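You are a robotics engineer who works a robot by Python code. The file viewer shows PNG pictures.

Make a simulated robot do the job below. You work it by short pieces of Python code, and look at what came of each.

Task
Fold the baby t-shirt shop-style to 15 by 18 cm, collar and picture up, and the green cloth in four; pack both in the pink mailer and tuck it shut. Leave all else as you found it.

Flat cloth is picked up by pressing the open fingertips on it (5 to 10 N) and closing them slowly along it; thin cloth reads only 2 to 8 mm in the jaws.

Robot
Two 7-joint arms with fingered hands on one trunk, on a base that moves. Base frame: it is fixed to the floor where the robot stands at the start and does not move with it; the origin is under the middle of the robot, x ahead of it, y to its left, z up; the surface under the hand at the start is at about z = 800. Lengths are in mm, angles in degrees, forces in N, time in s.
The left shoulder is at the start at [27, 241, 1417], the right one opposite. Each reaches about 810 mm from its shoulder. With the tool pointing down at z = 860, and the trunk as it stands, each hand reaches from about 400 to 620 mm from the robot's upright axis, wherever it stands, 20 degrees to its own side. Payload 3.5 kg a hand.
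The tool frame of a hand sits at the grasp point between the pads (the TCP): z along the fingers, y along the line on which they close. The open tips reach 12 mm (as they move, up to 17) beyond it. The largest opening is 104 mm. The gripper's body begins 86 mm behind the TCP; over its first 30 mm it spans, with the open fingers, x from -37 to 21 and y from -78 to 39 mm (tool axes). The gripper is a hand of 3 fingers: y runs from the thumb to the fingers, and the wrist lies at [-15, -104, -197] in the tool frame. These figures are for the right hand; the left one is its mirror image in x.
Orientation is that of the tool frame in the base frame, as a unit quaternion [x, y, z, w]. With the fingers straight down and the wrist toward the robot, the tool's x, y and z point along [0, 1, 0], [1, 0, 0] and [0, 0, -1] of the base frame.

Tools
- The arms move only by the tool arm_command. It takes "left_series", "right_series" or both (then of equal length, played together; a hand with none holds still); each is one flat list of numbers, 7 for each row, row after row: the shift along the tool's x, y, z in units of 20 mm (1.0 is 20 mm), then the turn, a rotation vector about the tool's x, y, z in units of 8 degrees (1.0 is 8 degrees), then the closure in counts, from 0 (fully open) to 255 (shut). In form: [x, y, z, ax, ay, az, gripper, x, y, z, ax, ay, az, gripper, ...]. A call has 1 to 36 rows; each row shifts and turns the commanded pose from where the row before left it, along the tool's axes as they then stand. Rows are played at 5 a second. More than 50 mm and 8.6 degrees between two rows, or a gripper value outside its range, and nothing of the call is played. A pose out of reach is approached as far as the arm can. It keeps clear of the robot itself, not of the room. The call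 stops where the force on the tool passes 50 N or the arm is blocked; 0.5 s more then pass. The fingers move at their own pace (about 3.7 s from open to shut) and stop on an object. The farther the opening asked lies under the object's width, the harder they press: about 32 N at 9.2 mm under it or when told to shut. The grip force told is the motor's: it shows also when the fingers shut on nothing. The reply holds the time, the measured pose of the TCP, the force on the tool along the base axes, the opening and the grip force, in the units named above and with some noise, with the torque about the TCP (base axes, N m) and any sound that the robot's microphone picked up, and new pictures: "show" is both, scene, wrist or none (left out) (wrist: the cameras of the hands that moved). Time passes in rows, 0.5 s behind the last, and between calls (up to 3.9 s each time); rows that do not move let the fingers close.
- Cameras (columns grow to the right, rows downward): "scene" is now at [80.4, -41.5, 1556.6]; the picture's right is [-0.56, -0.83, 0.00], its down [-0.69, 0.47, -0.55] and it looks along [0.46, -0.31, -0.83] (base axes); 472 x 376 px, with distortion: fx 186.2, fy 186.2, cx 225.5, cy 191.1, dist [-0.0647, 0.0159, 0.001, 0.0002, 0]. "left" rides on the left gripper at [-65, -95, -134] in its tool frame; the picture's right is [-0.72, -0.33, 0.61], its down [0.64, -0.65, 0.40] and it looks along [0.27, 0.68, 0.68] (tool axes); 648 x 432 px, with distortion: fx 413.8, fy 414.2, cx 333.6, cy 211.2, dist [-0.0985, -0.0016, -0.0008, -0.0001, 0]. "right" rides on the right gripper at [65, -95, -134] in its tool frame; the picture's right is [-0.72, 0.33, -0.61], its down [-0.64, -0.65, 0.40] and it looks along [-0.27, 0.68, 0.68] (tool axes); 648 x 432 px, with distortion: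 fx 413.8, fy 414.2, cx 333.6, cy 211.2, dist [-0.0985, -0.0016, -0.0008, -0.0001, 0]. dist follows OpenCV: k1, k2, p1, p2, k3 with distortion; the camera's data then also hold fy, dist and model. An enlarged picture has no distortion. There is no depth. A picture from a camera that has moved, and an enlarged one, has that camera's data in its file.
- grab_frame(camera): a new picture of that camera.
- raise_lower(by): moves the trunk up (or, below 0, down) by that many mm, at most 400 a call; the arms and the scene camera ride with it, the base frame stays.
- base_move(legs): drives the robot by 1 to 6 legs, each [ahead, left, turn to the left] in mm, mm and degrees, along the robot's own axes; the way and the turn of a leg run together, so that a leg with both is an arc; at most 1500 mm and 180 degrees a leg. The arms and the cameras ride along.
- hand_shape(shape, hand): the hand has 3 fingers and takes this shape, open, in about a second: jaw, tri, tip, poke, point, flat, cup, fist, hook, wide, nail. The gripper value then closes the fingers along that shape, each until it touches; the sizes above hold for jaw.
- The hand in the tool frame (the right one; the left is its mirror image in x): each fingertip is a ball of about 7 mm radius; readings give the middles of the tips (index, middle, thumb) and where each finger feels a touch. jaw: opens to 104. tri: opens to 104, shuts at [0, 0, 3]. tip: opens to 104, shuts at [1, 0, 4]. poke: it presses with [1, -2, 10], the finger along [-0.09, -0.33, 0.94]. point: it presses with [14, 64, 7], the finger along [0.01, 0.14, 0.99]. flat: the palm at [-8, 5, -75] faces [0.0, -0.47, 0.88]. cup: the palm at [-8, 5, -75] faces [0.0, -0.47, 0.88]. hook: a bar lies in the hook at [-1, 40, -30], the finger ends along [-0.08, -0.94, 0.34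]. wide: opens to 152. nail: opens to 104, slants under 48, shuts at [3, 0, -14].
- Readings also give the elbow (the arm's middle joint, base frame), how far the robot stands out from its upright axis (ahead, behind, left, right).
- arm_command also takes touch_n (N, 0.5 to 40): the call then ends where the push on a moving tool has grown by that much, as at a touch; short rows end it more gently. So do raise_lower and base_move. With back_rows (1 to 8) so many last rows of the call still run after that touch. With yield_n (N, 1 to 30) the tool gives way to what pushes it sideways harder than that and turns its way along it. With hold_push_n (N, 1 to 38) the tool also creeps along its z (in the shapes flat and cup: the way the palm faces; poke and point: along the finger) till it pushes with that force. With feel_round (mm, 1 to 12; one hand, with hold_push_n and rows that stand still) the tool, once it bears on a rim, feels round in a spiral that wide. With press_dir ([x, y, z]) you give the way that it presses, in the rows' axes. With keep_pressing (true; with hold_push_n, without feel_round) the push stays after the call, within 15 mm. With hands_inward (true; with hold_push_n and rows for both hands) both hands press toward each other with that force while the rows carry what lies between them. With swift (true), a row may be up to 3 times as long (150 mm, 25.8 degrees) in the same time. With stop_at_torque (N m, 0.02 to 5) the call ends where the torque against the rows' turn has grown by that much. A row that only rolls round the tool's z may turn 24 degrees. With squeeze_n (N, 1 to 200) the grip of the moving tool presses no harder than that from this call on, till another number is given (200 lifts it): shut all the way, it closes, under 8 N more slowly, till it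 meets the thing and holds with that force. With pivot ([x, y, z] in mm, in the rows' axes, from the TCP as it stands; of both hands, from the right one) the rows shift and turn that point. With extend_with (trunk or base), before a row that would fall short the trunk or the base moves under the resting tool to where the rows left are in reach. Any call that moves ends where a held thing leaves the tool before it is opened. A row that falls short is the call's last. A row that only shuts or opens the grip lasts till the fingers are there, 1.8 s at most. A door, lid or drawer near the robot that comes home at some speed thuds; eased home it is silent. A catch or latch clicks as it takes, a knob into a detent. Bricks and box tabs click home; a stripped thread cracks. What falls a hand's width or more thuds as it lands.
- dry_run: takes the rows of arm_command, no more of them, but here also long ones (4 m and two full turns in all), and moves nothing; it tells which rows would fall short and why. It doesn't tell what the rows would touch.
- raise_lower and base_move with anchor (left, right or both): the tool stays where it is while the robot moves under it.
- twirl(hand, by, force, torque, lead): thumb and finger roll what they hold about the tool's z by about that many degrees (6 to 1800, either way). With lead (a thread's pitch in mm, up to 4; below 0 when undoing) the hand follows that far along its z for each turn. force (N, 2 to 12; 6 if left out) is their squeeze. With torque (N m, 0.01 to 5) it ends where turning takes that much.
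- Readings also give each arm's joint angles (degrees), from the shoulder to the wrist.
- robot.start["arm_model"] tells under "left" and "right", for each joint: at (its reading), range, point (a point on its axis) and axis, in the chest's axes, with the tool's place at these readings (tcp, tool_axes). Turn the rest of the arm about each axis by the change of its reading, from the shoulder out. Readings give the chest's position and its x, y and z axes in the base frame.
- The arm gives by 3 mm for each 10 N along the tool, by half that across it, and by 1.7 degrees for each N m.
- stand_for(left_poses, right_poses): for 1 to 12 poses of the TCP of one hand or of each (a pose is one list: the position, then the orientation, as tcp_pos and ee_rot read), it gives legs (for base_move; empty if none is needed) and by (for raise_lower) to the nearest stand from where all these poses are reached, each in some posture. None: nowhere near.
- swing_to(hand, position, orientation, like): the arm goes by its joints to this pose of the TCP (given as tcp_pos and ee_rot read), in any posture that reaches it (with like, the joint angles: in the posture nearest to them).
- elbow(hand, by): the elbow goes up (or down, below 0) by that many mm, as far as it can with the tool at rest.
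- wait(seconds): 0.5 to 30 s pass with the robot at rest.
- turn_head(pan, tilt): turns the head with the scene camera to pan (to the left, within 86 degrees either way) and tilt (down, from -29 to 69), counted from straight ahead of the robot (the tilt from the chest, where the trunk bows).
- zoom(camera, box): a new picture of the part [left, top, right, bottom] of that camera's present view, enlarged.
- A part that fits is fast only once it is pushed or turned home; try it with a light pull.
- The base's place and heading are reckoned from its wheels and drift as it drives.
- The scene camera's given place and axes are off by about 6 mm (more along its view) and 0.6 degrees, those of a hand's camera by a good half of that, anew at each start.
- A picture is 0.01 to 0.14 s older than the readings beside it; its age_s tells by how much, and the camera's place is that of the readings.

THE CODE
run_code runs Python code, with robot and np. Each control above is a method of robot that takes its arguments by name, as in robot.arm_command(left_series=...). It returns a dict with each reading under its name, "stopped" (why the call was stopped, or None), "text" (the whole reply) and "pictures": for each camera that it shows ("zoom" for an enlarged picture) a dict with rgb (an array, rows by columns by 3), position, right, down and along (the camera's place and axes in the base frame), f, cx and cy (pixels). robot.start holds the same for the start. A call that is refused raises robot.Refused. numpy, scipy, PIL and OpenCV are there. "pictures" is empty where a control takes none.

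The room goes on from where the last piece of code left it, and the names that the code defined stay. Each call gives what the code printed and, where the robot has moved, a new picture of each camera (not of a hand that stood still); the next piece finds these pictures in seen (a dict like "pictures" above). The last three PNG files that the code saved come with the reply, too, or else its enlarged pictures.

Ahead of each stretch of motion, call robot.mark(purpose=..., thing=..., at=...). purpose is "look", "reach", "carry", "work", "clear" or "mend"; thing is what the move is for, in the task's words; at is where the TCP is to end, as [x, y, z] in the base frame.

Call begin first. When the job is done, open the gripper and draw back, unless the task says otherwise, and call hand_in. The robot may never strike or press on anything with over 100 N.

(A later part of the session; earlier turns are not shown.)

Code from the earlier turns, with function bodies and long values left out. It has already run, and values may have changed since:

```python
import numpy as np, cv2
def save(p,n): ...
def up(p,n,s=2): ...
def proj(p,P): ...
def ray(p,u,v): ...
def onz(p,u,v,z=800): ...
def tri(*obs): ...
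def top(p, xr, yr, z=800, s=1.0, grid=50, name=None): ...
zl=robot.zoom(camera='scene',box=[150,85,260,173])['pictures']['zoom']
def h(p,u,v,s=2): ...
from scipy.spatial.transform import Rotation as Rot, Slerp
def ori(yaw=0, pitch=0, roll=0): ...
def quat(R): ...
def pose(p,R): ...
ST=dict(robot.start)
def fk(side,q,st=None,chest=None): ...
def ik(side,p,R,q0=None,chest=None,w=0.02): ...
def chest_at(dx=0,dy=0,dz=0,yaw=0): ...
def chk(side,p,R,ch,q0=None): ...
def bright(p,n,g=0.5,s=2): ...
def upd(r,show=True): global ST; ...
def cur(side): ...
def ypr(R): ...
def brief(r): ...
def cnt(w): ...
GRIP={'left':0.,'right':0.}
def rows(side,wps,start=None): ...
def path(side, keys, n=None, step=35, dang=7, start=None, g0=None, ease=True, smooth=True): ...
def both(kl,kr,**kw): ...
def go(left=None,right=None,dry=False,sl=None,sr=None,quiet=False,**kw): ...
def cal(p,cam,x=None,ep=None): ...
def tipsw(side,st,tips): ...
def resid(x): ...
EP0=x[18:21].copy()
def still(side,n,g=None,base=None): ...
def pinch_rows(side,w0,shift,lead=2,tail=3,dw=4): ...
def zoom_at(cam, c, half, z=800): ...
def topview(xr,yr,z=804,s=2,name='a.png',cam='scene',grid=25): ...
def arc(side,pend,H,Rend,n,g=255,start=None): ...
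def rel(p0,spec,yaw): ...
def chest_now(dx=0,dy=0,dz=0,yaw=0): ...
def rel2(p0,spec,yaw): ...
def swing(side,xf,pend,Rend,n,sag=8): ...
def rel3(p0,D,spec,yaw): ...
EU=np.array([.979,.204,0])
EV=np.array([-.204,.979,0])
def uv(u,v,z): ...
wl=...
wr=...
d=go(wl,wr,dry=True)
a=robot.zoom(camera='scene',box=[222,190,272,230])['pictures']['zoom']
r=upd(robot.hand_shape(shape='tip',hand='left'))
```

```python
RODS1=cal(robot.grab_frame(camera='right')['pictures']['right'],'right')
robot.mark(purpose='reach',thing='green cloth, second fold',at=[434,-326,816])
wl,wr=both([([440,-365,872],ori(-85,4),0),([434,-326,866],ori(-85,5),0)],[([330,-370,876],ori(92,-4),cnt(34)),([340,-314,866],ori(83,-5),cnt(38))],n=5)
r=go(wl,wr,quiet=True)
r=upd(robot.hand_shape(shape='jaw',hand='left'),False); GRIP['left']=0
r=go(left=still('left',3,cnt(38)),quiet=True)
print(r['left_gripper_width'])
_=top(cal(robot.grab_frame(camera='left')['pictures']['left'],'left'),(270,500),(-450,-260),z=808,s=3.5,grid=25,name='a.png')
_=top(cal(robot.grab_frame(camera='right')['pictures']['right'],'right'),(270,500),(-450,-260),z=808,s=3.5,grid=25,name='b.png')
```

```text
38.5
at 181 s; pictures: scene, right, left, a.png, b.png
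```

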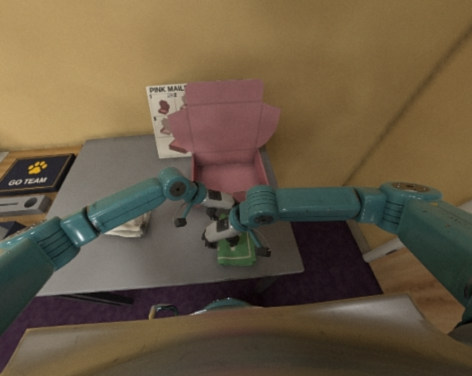

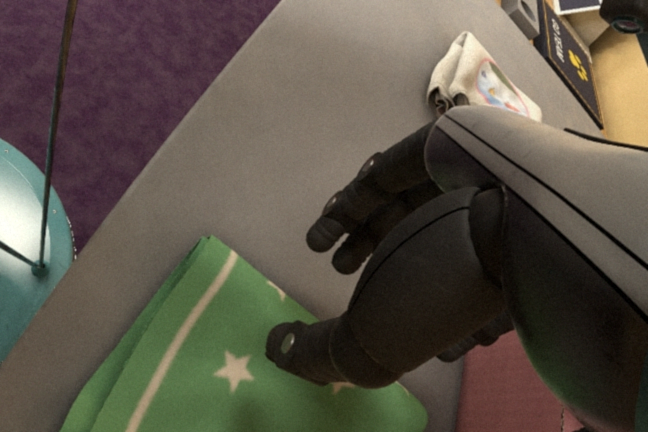

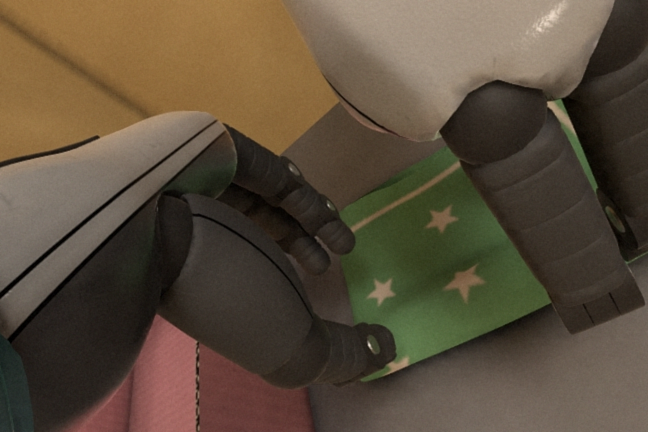

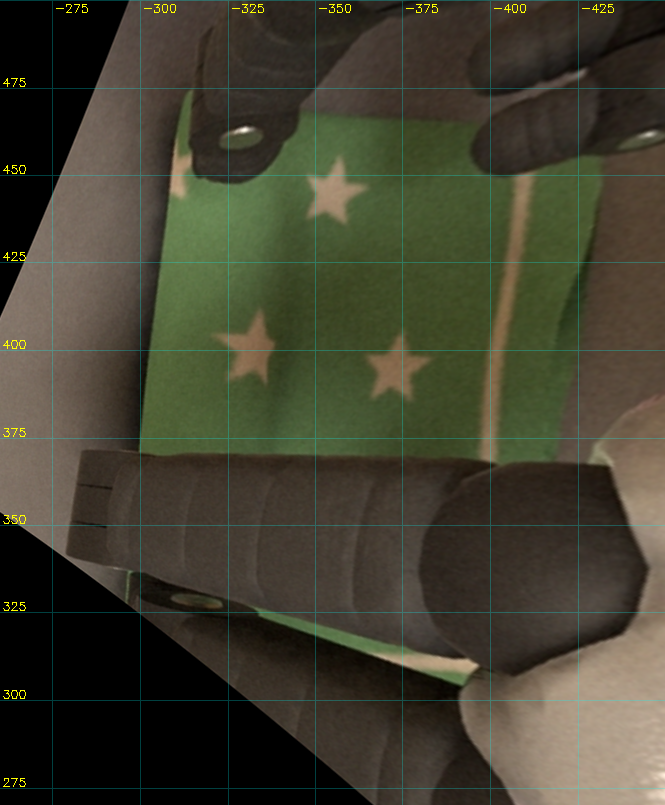

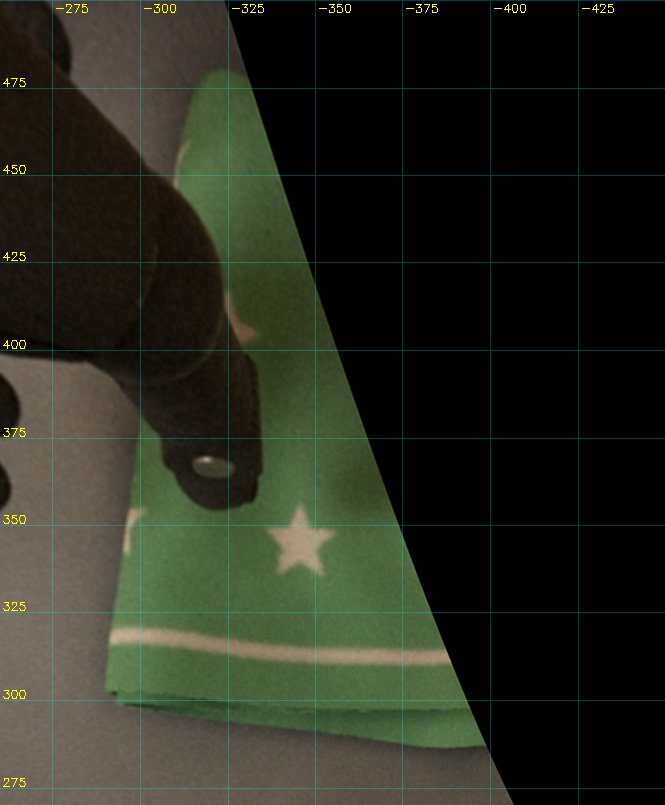

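```python
wl,wr=both([([433,-322,817],ori(-86,5),cnt(38))],[([340,-311,817],ori(83,-5),cnt(38))],step=16)
r=go(wl,wr,quiet=True)
robot.mark(purpose='carry',thing='green cloth',at=[670,-320,825])
r=go(pinch_rows('left',38,14,lead=6,tail=5),pinch_rows('right',38,-14,lead=6,tail=5),hold_push_n=6,squeeze_n=18)
print(r['left_fingertips'],r['right_fingertips'])
pl,Rl=cur('left');pr,Rr=cur('right')
wl,wr=both([(pl+[0,-4,28],Rl,255),(pl+[2,-14,62],ori(-84,3),255)],[(pr+[0,-4,28],Rr,255),(pr+[3,-17,62],ori(85,-3),255)],step=16)
r=go(wl,wr); print(r['left_fingertips'],r['right_fingertips'])
a=robot.zoom(camera='right',box=[60,150,430,432])['pictures']['zoom']; up(a,'a.png',1.5)
a=robot.zoom(camera='left',box=[290,150,648,432])['pictures']['zoom']; up(a,'b.png',1.5)
```

```text
t 186.7 stopped: None
  left [433.3, -337.0, 813.3] ypr [-86.2, 5.1, 0.2] F [-1.8, 1.7, 5.8] w 10.3 gf 18.2 q [49, 20, -75, 82, 72, -45, -38] elb [285.0, 10.0, 1060.0]
  right [339.1, -324.4, 812.2] ypr [82.7, -4.5, 0.1] F [2.9, 0.8, 5.2] w 8.7 gf 17.7 q [53, 30, -91, 107, 51, -48, -4] elb [275.0, -678.0, 1082.0]
  > right_touch: [[9.1, 10.0, 11.7], -, -]
  > left joints allow a turn about the tool's z of: [80.0, -70.0]
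  > right joints allow a turn about the tool's z of: [120.0, -80.0]
[[-5.6, 10.1, 3.2], [10.7, 10.3, 1.6], [0.1, -6.8, 1.5]] [[6.4, 9.4, 2.6], [-11.7, 10.5, 3.6], [0.3, -6.2, 1.1]]
t 188.4 stopped: None
  left [435.8, -350.5, 874.0] ypr [-83.8, 3.2, 0.1] F [-2.0, 0.2, -0.2] w 7.6 gf 18.2 q [54, 20, -73, 91, 66, -53, -23] elb [302.0, 10.0, 1079.0]
  right [340.8, -342.0, 872.1] ypr [85.1, -3.6, 0.1] F [2.0, 0.0, -0.3] w 7.8 gf 18.1 q [59, 36, -88, 117, 58, -52, -5] elb [281.0, -703.9, 1112.0]
  > left joints allow a turn about the tool's z of: [100.0, -70.0]
  > right joints allow a turn about the tool's z of: [100.0, -70.0]
[[-5.1, 8.3, 3.2], [11.0, 9.7, 3.2], [0.1, -6.8, 1.5]] [[5.0, 10.2, 4.5], [-10.8, 9.6, 4.3], [0.3, -6.2, 1.1]]
at 188 s; pictures: scene, right, left, a.png, b.png
```

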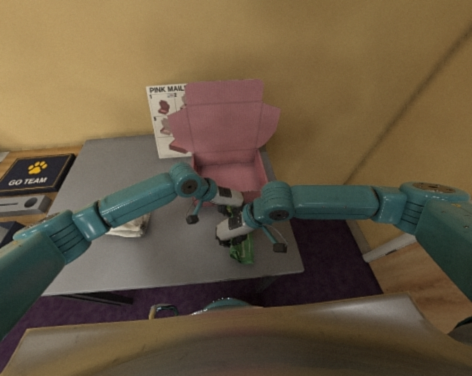

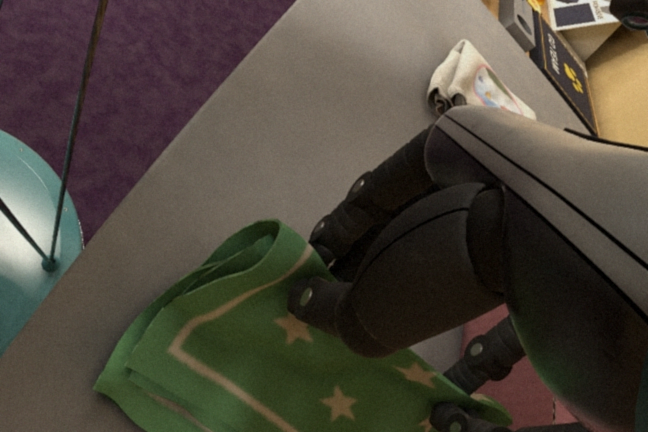

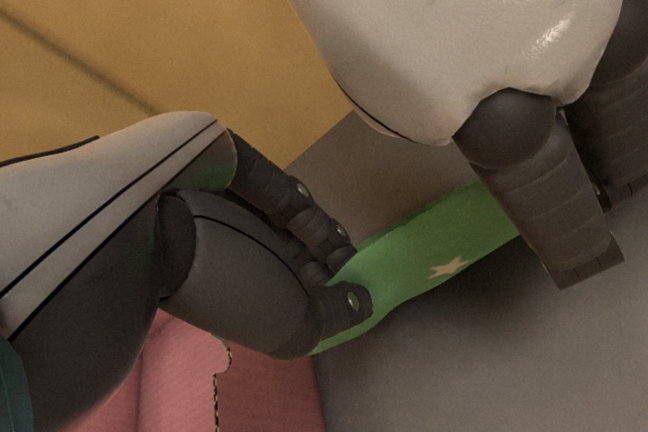

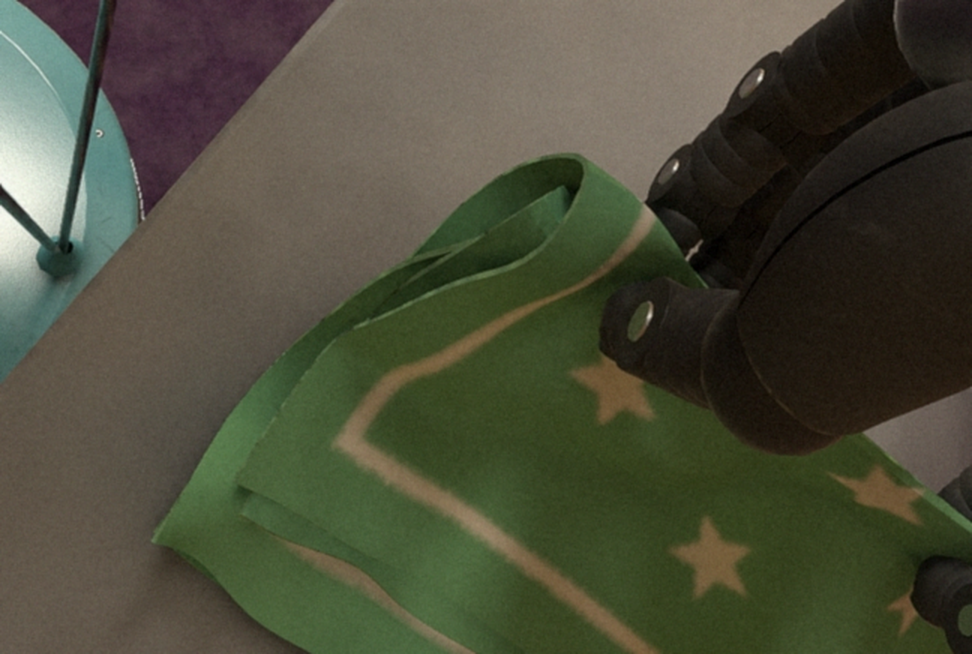

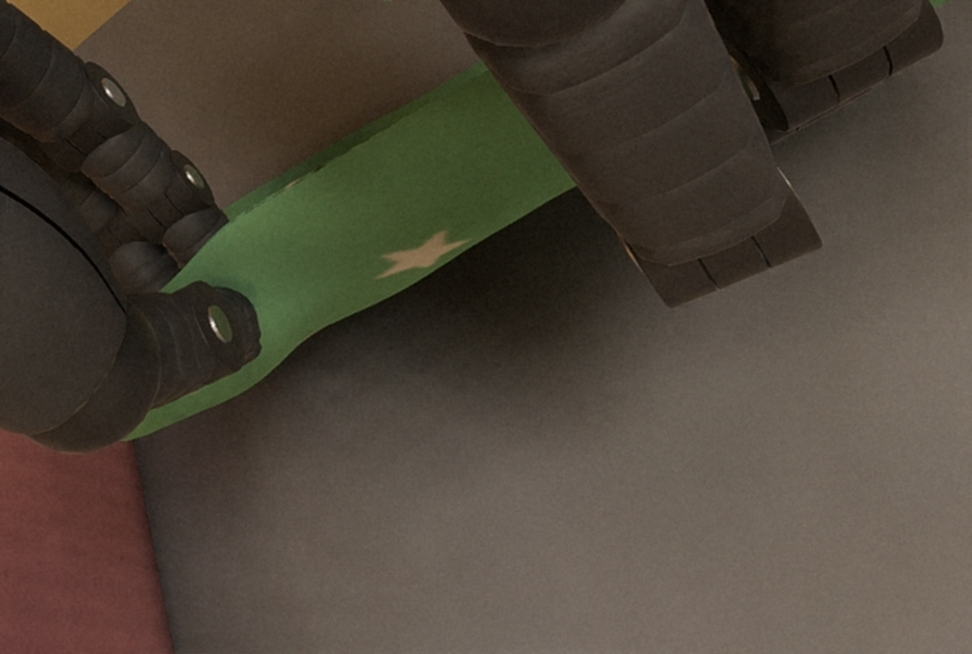

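```python
wl,wr=both([([440,-368,940],ori(-80,2),255),([480,-372,1022],ori(-76,2),255)],[([348,-364,940],ori(88,-2),255),([388,-372,1022],ori(86,0),255)],step=26)
d=go(wl,wr,dry=True)
if 'every row is in reach' in d['text']:
    r=go(wl,wr)
    RODS2=cal(robot.grab_frame(camera='right')['pictures']['right'],'right'); up(RODS2,'a.png',2)
    a=cal(robot.zoom(camera='scene',box=[180,150,300,290])['pictures']['zoom'],'scene'); up(a,'b.png',2)
```

```text
every row is in reach
left fingertips at the last pose, as now bent (base frame): [[478.0, -382.0, 1017.0], [494.0, -378.0, 1018.0], [479.0, -365.0, 1020.0]]
right fingertips at the last pose, as now bent (base frame): [[384.0, -362.0, 1017.0], [400.0, -363.0, 1017.0], [387.0, -378.0, 1020.0]]
t 190.5 stopped: None
  left [480.3, -372.3, 1021.3] ypr [-76.2, 1.8, -0.4] F [-0.2, 0.0, -0.5] w 6.5 gf 17.9 q [69, 15, -65, 93, 70, -69, -7] elb [349.0, -18.0, 1145.0]
  right [388.5, -372.5, 1021.3] ypr [86.3, 0.2, 0.4] F [-0.3, 0.1, -0.5] w 7.6 gf 17.8 q [75, 44, -76, 121, 86, -61, -14] elb [295.0, -737.0, 1191.0]
  > left joints allow a turn about the tool's z of: [80.0, -70.0]
  > right joints allow a turn about the tool's z of: [150.0, -80.0]
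at 191 s; pictures: scene, right, left, a.png, b.png
```

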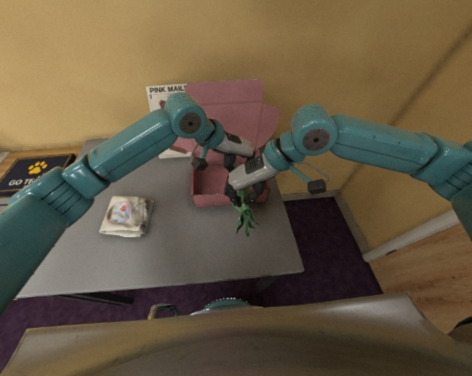

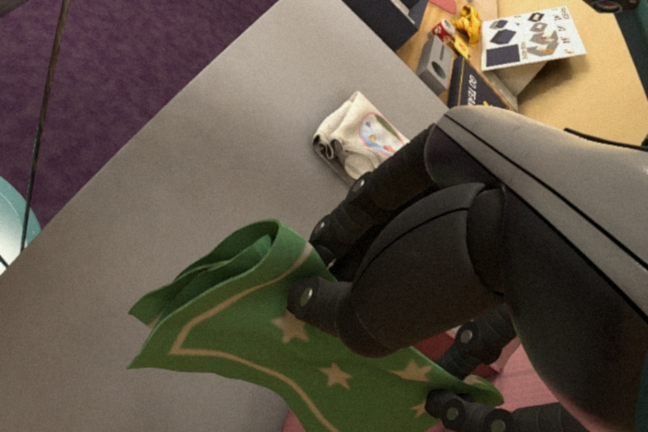

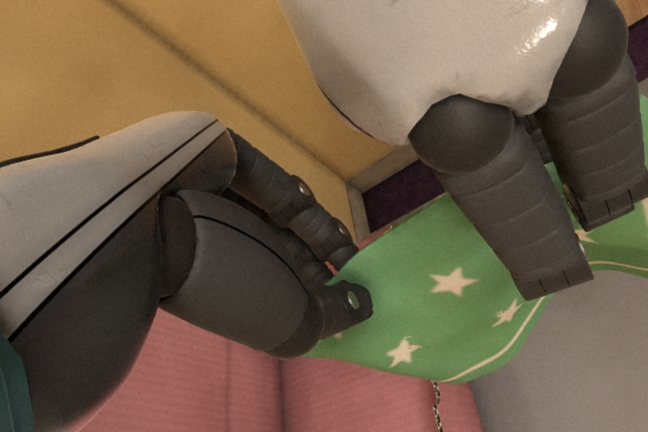

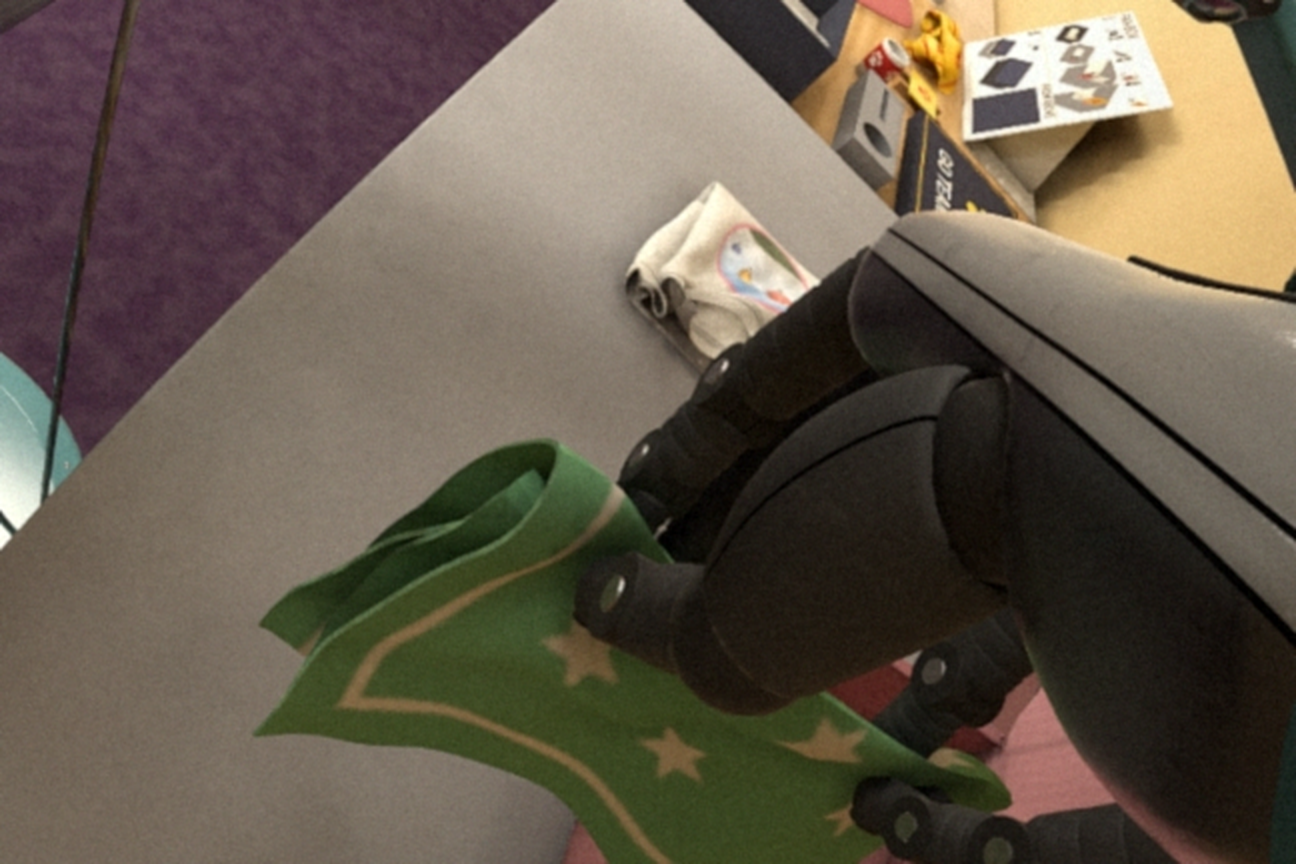

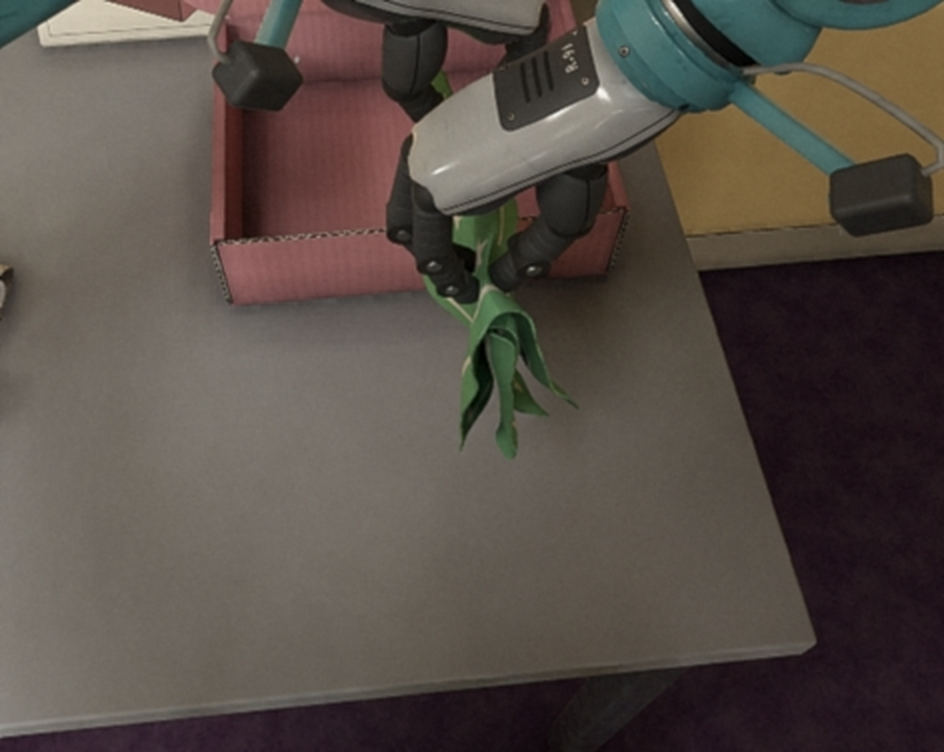

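```python
print('top outer',tri(h(a,577,407),h(RODS2,254,735)))
print('bottom inner?',tri(h(a,508,457),h(RODS2,260,624)),'outer?',tri(h(a,461,448),h(RODS2,260,624)))
Lc=cal(seen['left'],'left')
def plane(p,a1,a2):
    n=np.cross(ray(p,*a1),ray(p,*a2)); n/=np.linalg.norm(n); return n,n@p['position']
n1,d1=plane(RODS1,(127,240),(278,0)); n2,d2=plane(RODS2,(65,0),(22,250))
for z in(300,600,800,900): print('strut',np.linalg.solve(np.array([n1,n2,[0,0,1]]),[d1,d2,z]).round(0))
print('leg top',onz(*h(a,625,680),z=770),'leg lower',onz(*h(a,575,745),z=0),onz(*h(a,575,745),z=200))
print('table corner',onz(*h(a,815,642),z=800),'box',onz(*h(a,229,304),z=800),onz(*h(a,610,275),z=800))
print(ST['robot x, y, heading'])
```

```text
top outer (array([ 350.6, -417.8,  945.2]), array([0.2, 0.2]))
bottom inner? (array([ 340.6, -383.6,  910.9]), array([0.1, 0.1])) outer? (array([ 350.4, -367.8,  883.5]), array([10.2, 10.2]))
strut [ 169. -211.  300.]
strut [ 159. -198.  600.]
strut [ 152. -190.  800.]
strut [ 148. -186.  900.]
leg top [ 250.24480297 -452.01195181  770.        ] leg lower [ 307.49234032 -543.04342278    0.        ] [ 284.4680605  -509.84958034  200.        ]
table corner [ 255.00095613 -560.13969243  800.        ] box [ 518.22265605 -217.87464206  800.        ] [ 515.62830777 -497.03305511  800.        ]
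[23.0, -304.5, -0.6]
at 191 s; pictures: none, as the robot has not moved
```

```python
zl2=cal(robot.zoom(camera='scene',box=[160,72,290,176])['pictures']['zoom'],'scene'); up(zl2,'a.png',2.5)
zlC=cal(zl,'scene',ep=EP0)
up(zl,'b.png',2.5)
```

```text
at 193 s; pictures: a.png, b.png
```

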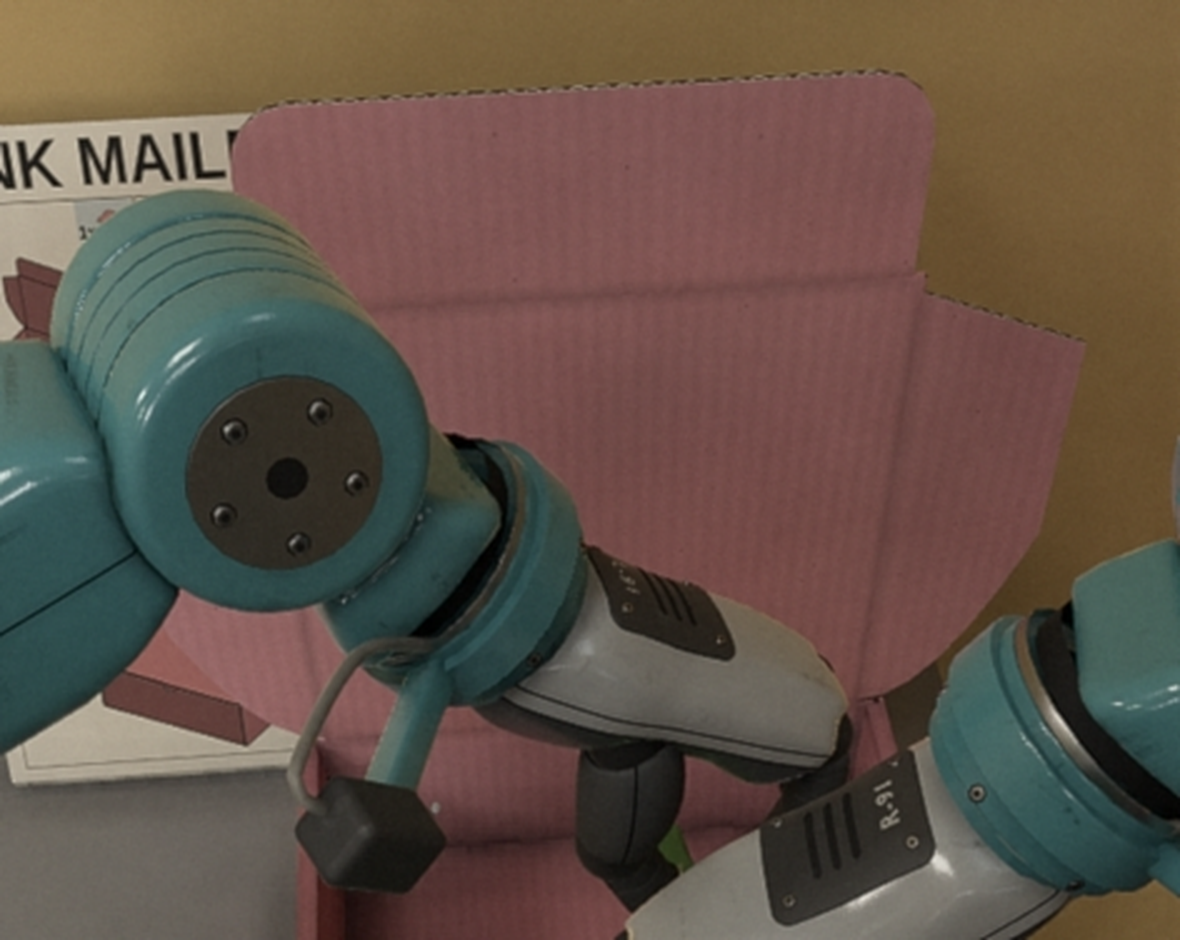

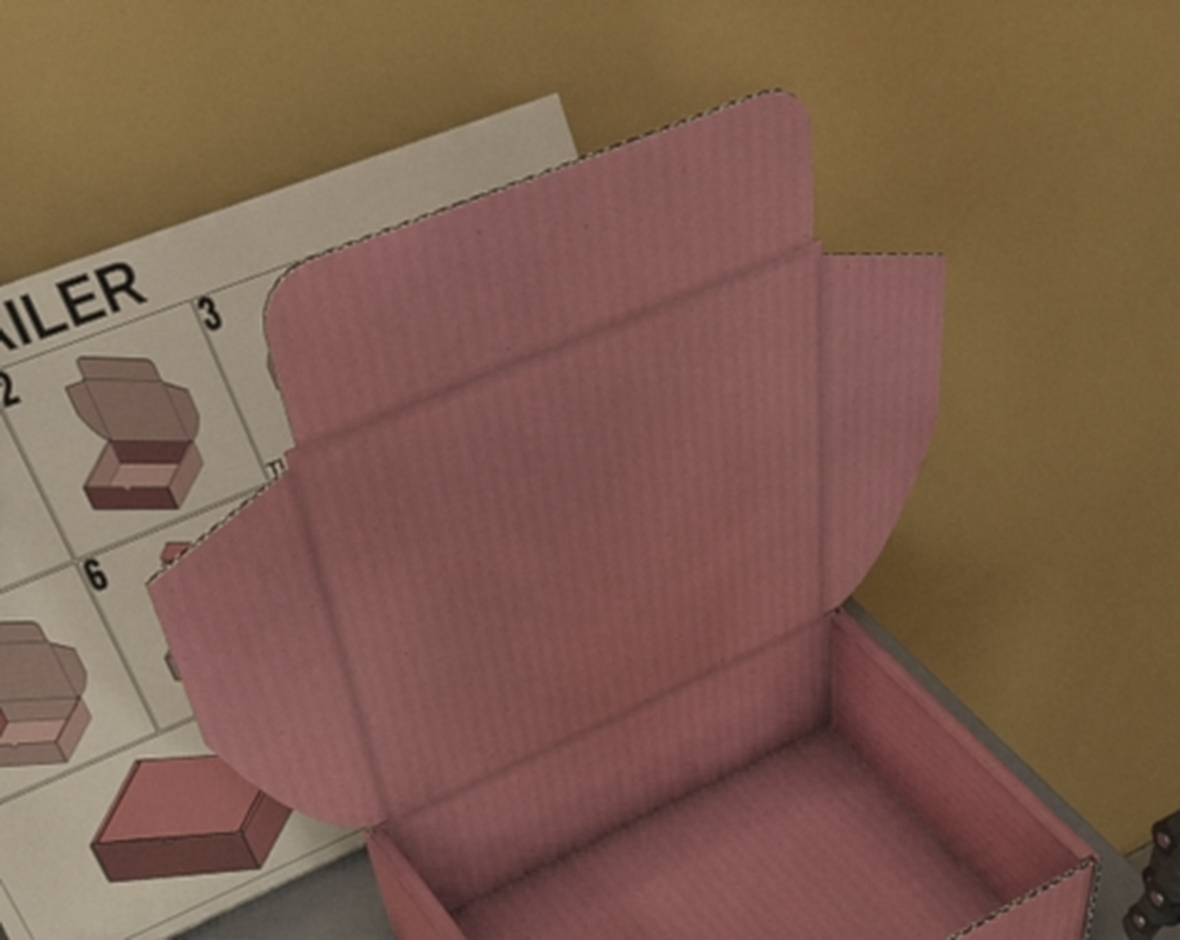

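```python
for n,a1,a2 in [('lid TR',(926,274),(820,241)),('flapR tip',(1085,342),(944,255)),('flapR knee',(1040,530),(937,412)),('hinge R',(870,699),(836,609)),('tuck TR',(885,70),(778,90)),('tuck TL',(278,104),(303,262)),('hinge L',(318,738),(372,828))]:
    print(n,tri(h(zl2,*a1,2.5),h(zlC,*a2,2.5)))
r=upd(robot.base_move(legs=[[58,0,0]]),False); print(r['robot x, y, heading'],r['stopped'])
r=upd(robot.raise_lower(by=-66,anchor='both')); print(r['chest position'])
```

```text
lid TR (array([ 753.7, -491.3, 1075.1]), array([1.5, 1.5]))
flapR tip (array([ 755.2, -563.2, 1042.1]), array([1.1, 1.1]))
flapR knee (array([ 756.9, -565.2,  952.5]), array([0.8, 0.8]))
hinge R (array([ 747.1, -495.6,  866.1]), array([0.2, 0.2]))
tuck TR (array([ 738.6, -461.1, 1156.9]), array([1., 1.]))
tuck TL (array([ 745.6, -252.2, 1152.9]), array([1.3, 1.3]))
hinge L (array([ 759.9, -221.5,  852.9]), array([1.3, 1.3]))
[81.3, -305.6, -0.3] None
t 196.1 stopped: None
  left [538.9, -372.8, 1021.9] ypr [-76.3, 1.9, -0.3] F [-0.5, 0.2, -0.2] w 6.5 gf 17.8 q [77, 14, -61, 98, 72, -76, -1] elb [435.0, -20.0, 1108.0]
  right [446.4, -372.9, 1022.2] ypr [86.3, 0.2, 0.2] F [0.1, -0.3, -0.3] w 7.6 gf 18.0 q [84, 44, -71, 125, 93, -67, -8] elb [376.0, -739.0, 1155.0]
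[128.2, -307.4, 1203.7]
at 196 s; pictures: scene, right, left
```

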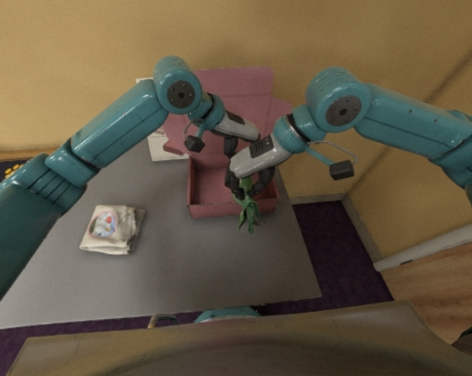

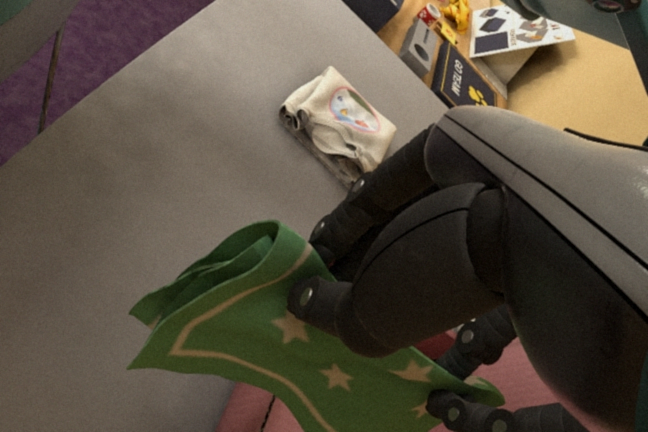

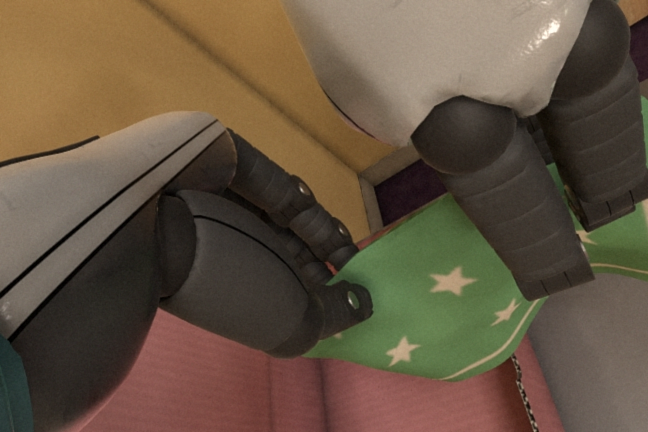

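```python
def lean(R,deg): return Rot.from_euler('y',-deg,degrees=True).as_matrix()@R   # top of the hand toward the robot
print(lean(ori(-90),10)[:,2])
RL=lean(ori(-63,0),4); RR=ori(88,9)
wl,wr=both([([620,-390,1022],lean(ori(-67,0),3),255),([666,-398,1000],RL,255),([666,-400,925],RL,255)],[([528,-390,1022],ori(87,6),255),([574,-398,1000],RR,255),([574,-400,925],RR,255)],step=22)
tl=[([666,-398,895],RL,255),([666,-375,860],RL,255),([666,-335,822],RL,255)]; tr=[([574,-398,895],RR,255),([574,-375,860],RR,255),([574,-335,822],RR,255)]
d=go(wl+tl,wr+tr,dry=True)
if 'every row is in reach' in d['text']:
    robot.mark(purpose='carry',thing='green cloth',at=[666,-335,822])
    r=go(wl,wr,touch_n=6)
    a=cal(robot.zoom(camera='scene',box=[170,120,300,230])['pictures']['zoom'],'scene'); up(a,'b.png',2)
```

```text
[ 0.17364818  0.         -0.98480775]
every row is in reach
left fingertips at the last pose, as now bent (base frame): [[665.0, -346.0, 817.0], [680.0, -338.0, 819.0], [663.0, -329.0, 820.0]]
right fingertips at the last pose, as now bent (base frame): [[570.0, -325.0, 818.0], [586.0, -325.0, 818.0], [573.0, -341.0, 819.0]]
t 205.2 stopped: None
  left [665.9, -399.9, 924.0] ypr [-63.1, 1.6, 3.4] F [-0.2, -0.2, 0.4] w 6.1 gf 18.0 q [75, 1, -66, 61, 62, -60, -11] elb [435.0, -91.0, 1093.9]
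  right [574.3, -399.7, 924.4] ypr [87.7, 8.9, 0.1] F [-0.2, -0.4, -0.2] w 7.6 gf 17.7 q [70, 39, -68, 91, 102, -61, -48] elb [374.0, -719.0, 1093.0]
  > left joints allow a turn about the tool's z of: [30.0, -60.0]
  > right joints allow a turn about the tool's z of: [140.0, -100.0]
at 205 s; pictures: scene, right, left, b.png
```

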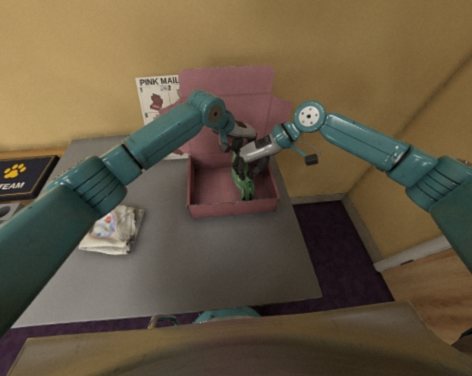

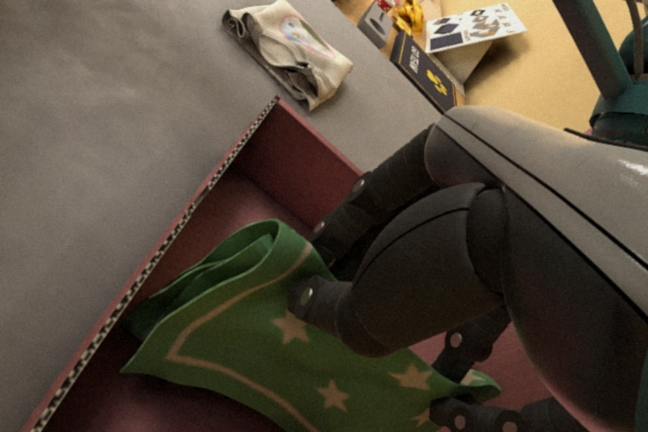

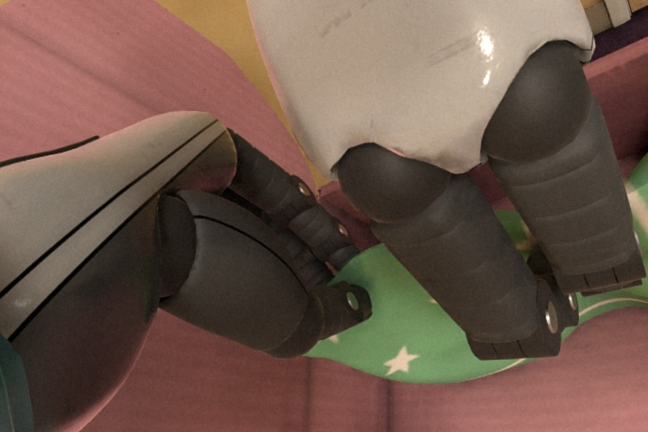

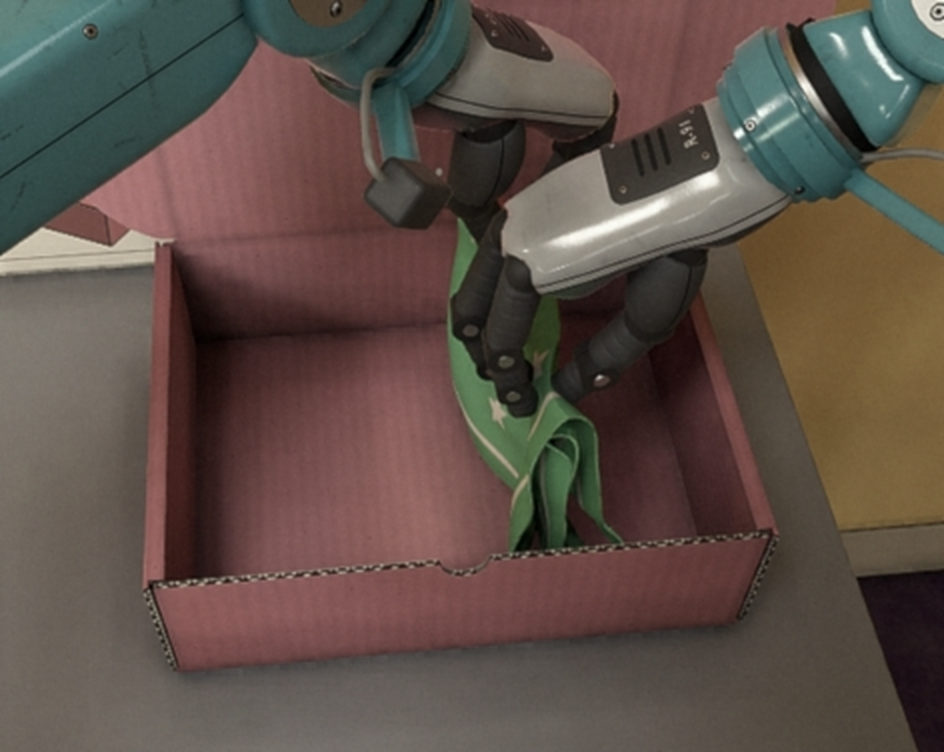

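```python
Lc=cal(robot.grab_frame(camera='left')['pictures']['left'],'left')
for q in[(450,330),(455,390),(475,445),(508,484)]: print(q,onz(*h(a,*q),z=815).round(0),onz(*h(a,*q),z=830).round(0))
edge=np.array([(330,360),(360,370),(400,380),(440,382),(490,378),(520,365)],float); E=np.array([np.interp(np.linspace(0,5,120),range(6),edge[:,k]) for k in(0,1)]).T
for q in[(450,300),(450,350),(458,400),(475,445)]:
    best=min([(tri(h(a,*q),(Lc,*e))[1].sum(),i) for i,e in enumerate(E)]); print(q,tri(h(a,*q),(Lc,*E[best[1]])),E[best[1]].round(0))
print('box',onz(*h(a,178,671),z=800),onz(*h(a,741,622),z=800),onz(*h(a,197,340),z=803),onz(*h(a,150,585),z=882),onz(*h(a,773,533),z=882))
```

```text
(450, 330) [ 712. -375.  815.] [ 698. -373.  830.]
(455, 390) [ 668. -372.  815.] [ 655. -371.  830.]
(475, 445) [ 629. -378.  815.] [ 617. -377.  830.]
(508, 484) [ 601. -392.  815.] [ 591. -390.  830.]
(450, 300) (array([ 683.7, -370.5,  868.9]), array([0.1, 0.1])) [387. 377.]
(450, 350) (array([ 664.4, -368.5,  851.6]), array([0., 0.])) [438. 382.]
(458, 400) (array([ 668.6, -374.4,  804.8]), array([0., 0.])) [469. 380.]
(475, 445) (array([ 636.5, -379.8,  804.5]), array([0., 0.])) [520. 365.]
box [ 517.23464346 -220.21768255  800.        ] [ 517.18103568 -497.5718826   800.        ] [ 730.34081264 -228.82498395  803.        ] [ 516.00680129 -221.13704533  882.        ] [ 515.84629474 -494.28577225  882.        ]
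at 206 s; pictures: none, as the robot has not moved
```

```python
def LR(y,z,g=255,dp=0): return (np.array([666,y,z]),lean(ori(-63,dp),4),g),(np.array([574,y,z]),ori(88,9-dp),g)
seq=[(-408,930),(-420,930),(-426,925),(-420,917),(-405,911),(-390,903),(-375,892),(-361,878),(-348,862),(-336,845),(-326,832),(-320,825)]
W=[LR(*s) for s in seq]; wl=[w[0] for w in W]; wr=[w[1] for w in W]
d=go(wl,wr,dry=True)
if 'every row is in reach' in d['text']:
    r=go(wl,wr)
    a=topview((500,750),(-510,-200),name='c.png',z=808,s=3); up(a,'b.png',2)
```

```text
every row is in reach
left fingertips at the last pose, as now bent (base frame): [[666.0, -331.0, 821.0], [681.0, -323.0, 823.0], [664.0, -313.0, 824.0]]
right fingertips at the last pose, as now bent (base frame): [[569.0, -310.0, 822.0], [585.0, -310.0, 822.0], [573.0, -326.0, 823.0]]
t 208.3 stopped: None
  left [667.1, -320.0, 825.0] ypr [-63.1, 2.0, 3.8] F [-1.3, -0.3, 1.7] w 6.1 gf 18.5 q [68, 13, -74, 64, 69, -46, -19] elb [418.0, -29.0, 1058.0]
  right [573.7, -320.1, 824.6] ypr [88.2, 8.8, 0.1] F [1.4, -0.3, -0.1] w 7.6 gf 17.5 q [64, 24, -74, 78, 95, -51, -53] elb [389.0, -649.0, 1046.0]
  > left joints allow a turn about the tool's z of: [30.0, -60.0]
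  > right joints allow a turn about the tool's z of: [140.0, -60.0]
at 208 s; pictures: scene, right, left, c.png, b.png
```

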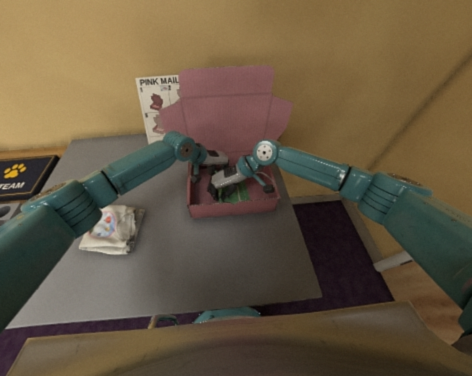

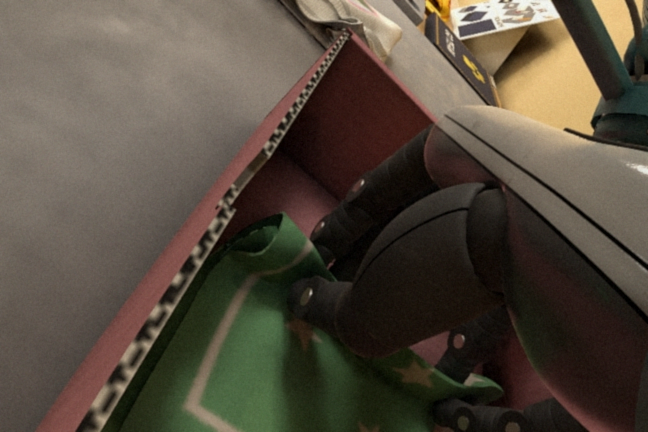

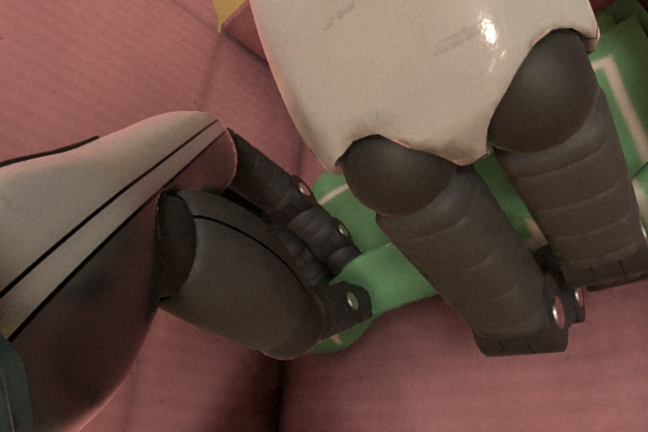

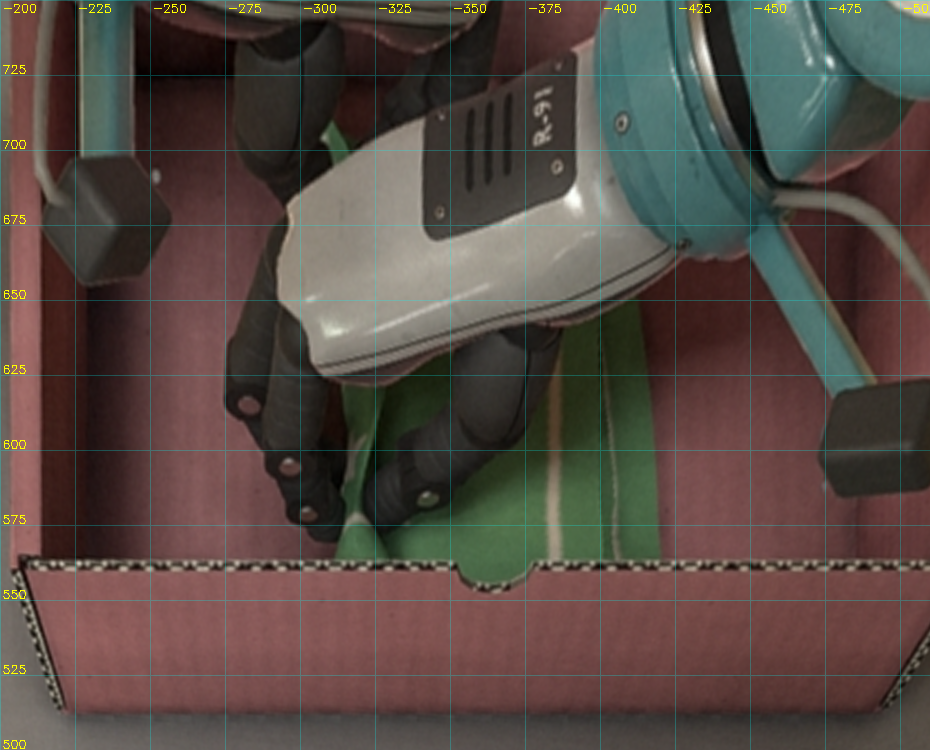

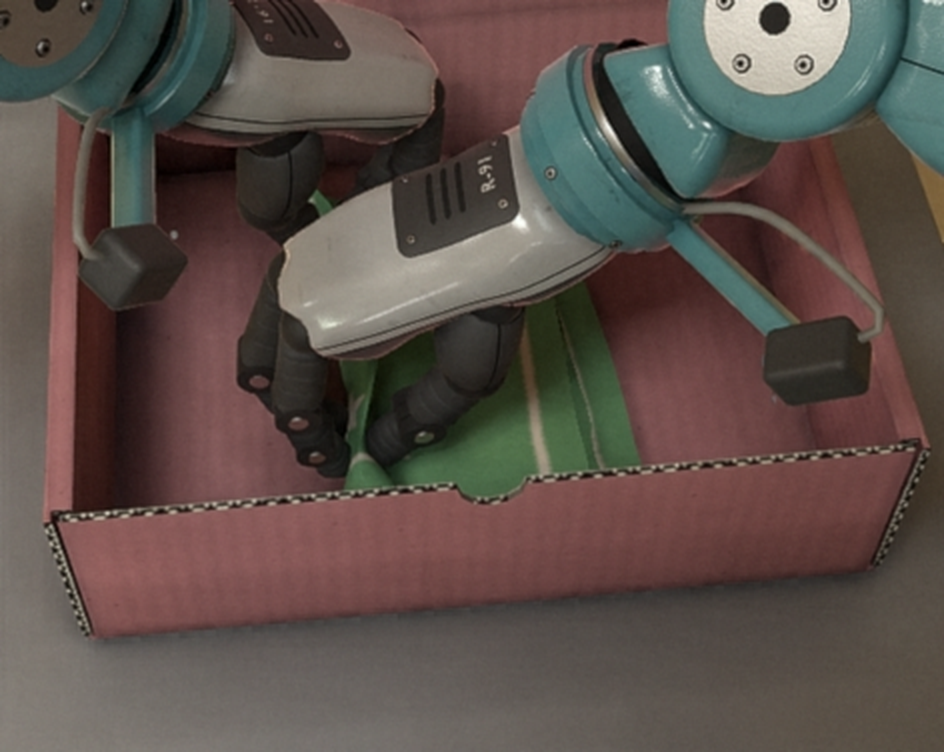

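```python
robot.mark(purpose='clear',thing='green cloth',at=[650,-295,930])
seq=[(-320,825,cnt(14)),(-319,826,cnt(20)),(-316,827,cnt(24)),(-309,828,cnt(24)),(-301,831,cnt(24)),(-296,838,cnt(24)),(-296,852,cnt(24)),(-298,875,cnt(24))]
W=[LR(*s) for s in seq]; wl=[w[0] for w in W]; wr=[w[1] for w in W]
for dx,z in((-6,900),(-18,925)):
    l,rr=LR(-300,z,cnt(24)); wl.append((l[0]+[dx,0,0],l[1],l[2])); wr.append((rr[0]+[dx,0,0],rr[1],rr[2]))
r=go(wl,wr)
a=topview((500,750),(-510,-200),name='c.png',z=808,s=3)
```

```text
t 210.7 stopped: None
  left [647.6, -300.2, 924.8] ypr [-63.0, 1.8, 3.5] F [0.5, -0.8, 0.0] w 24.9 gf 0.1 q [75, 22, -70, 82, 69, -58, -8] elb [424.0, 16.0, 1095.0]
  right [555.4, -300.9, 924.4] ypr [88.1, 9.2, -0.2] F [-0.8, -0.1, -0.3] w 24.8 gf 0.3 q [73, 27, -74, 92, 93, -55, -35] elb [404.0, -665.0, 1089.0]
  > left joints allow a turn about the tool's z of: [60.0, -60.0]
  > right joints allow a turn about the tool's z of: [140.0, -100.0]
at 211 s; pictures: scene, right, left, c.png
```

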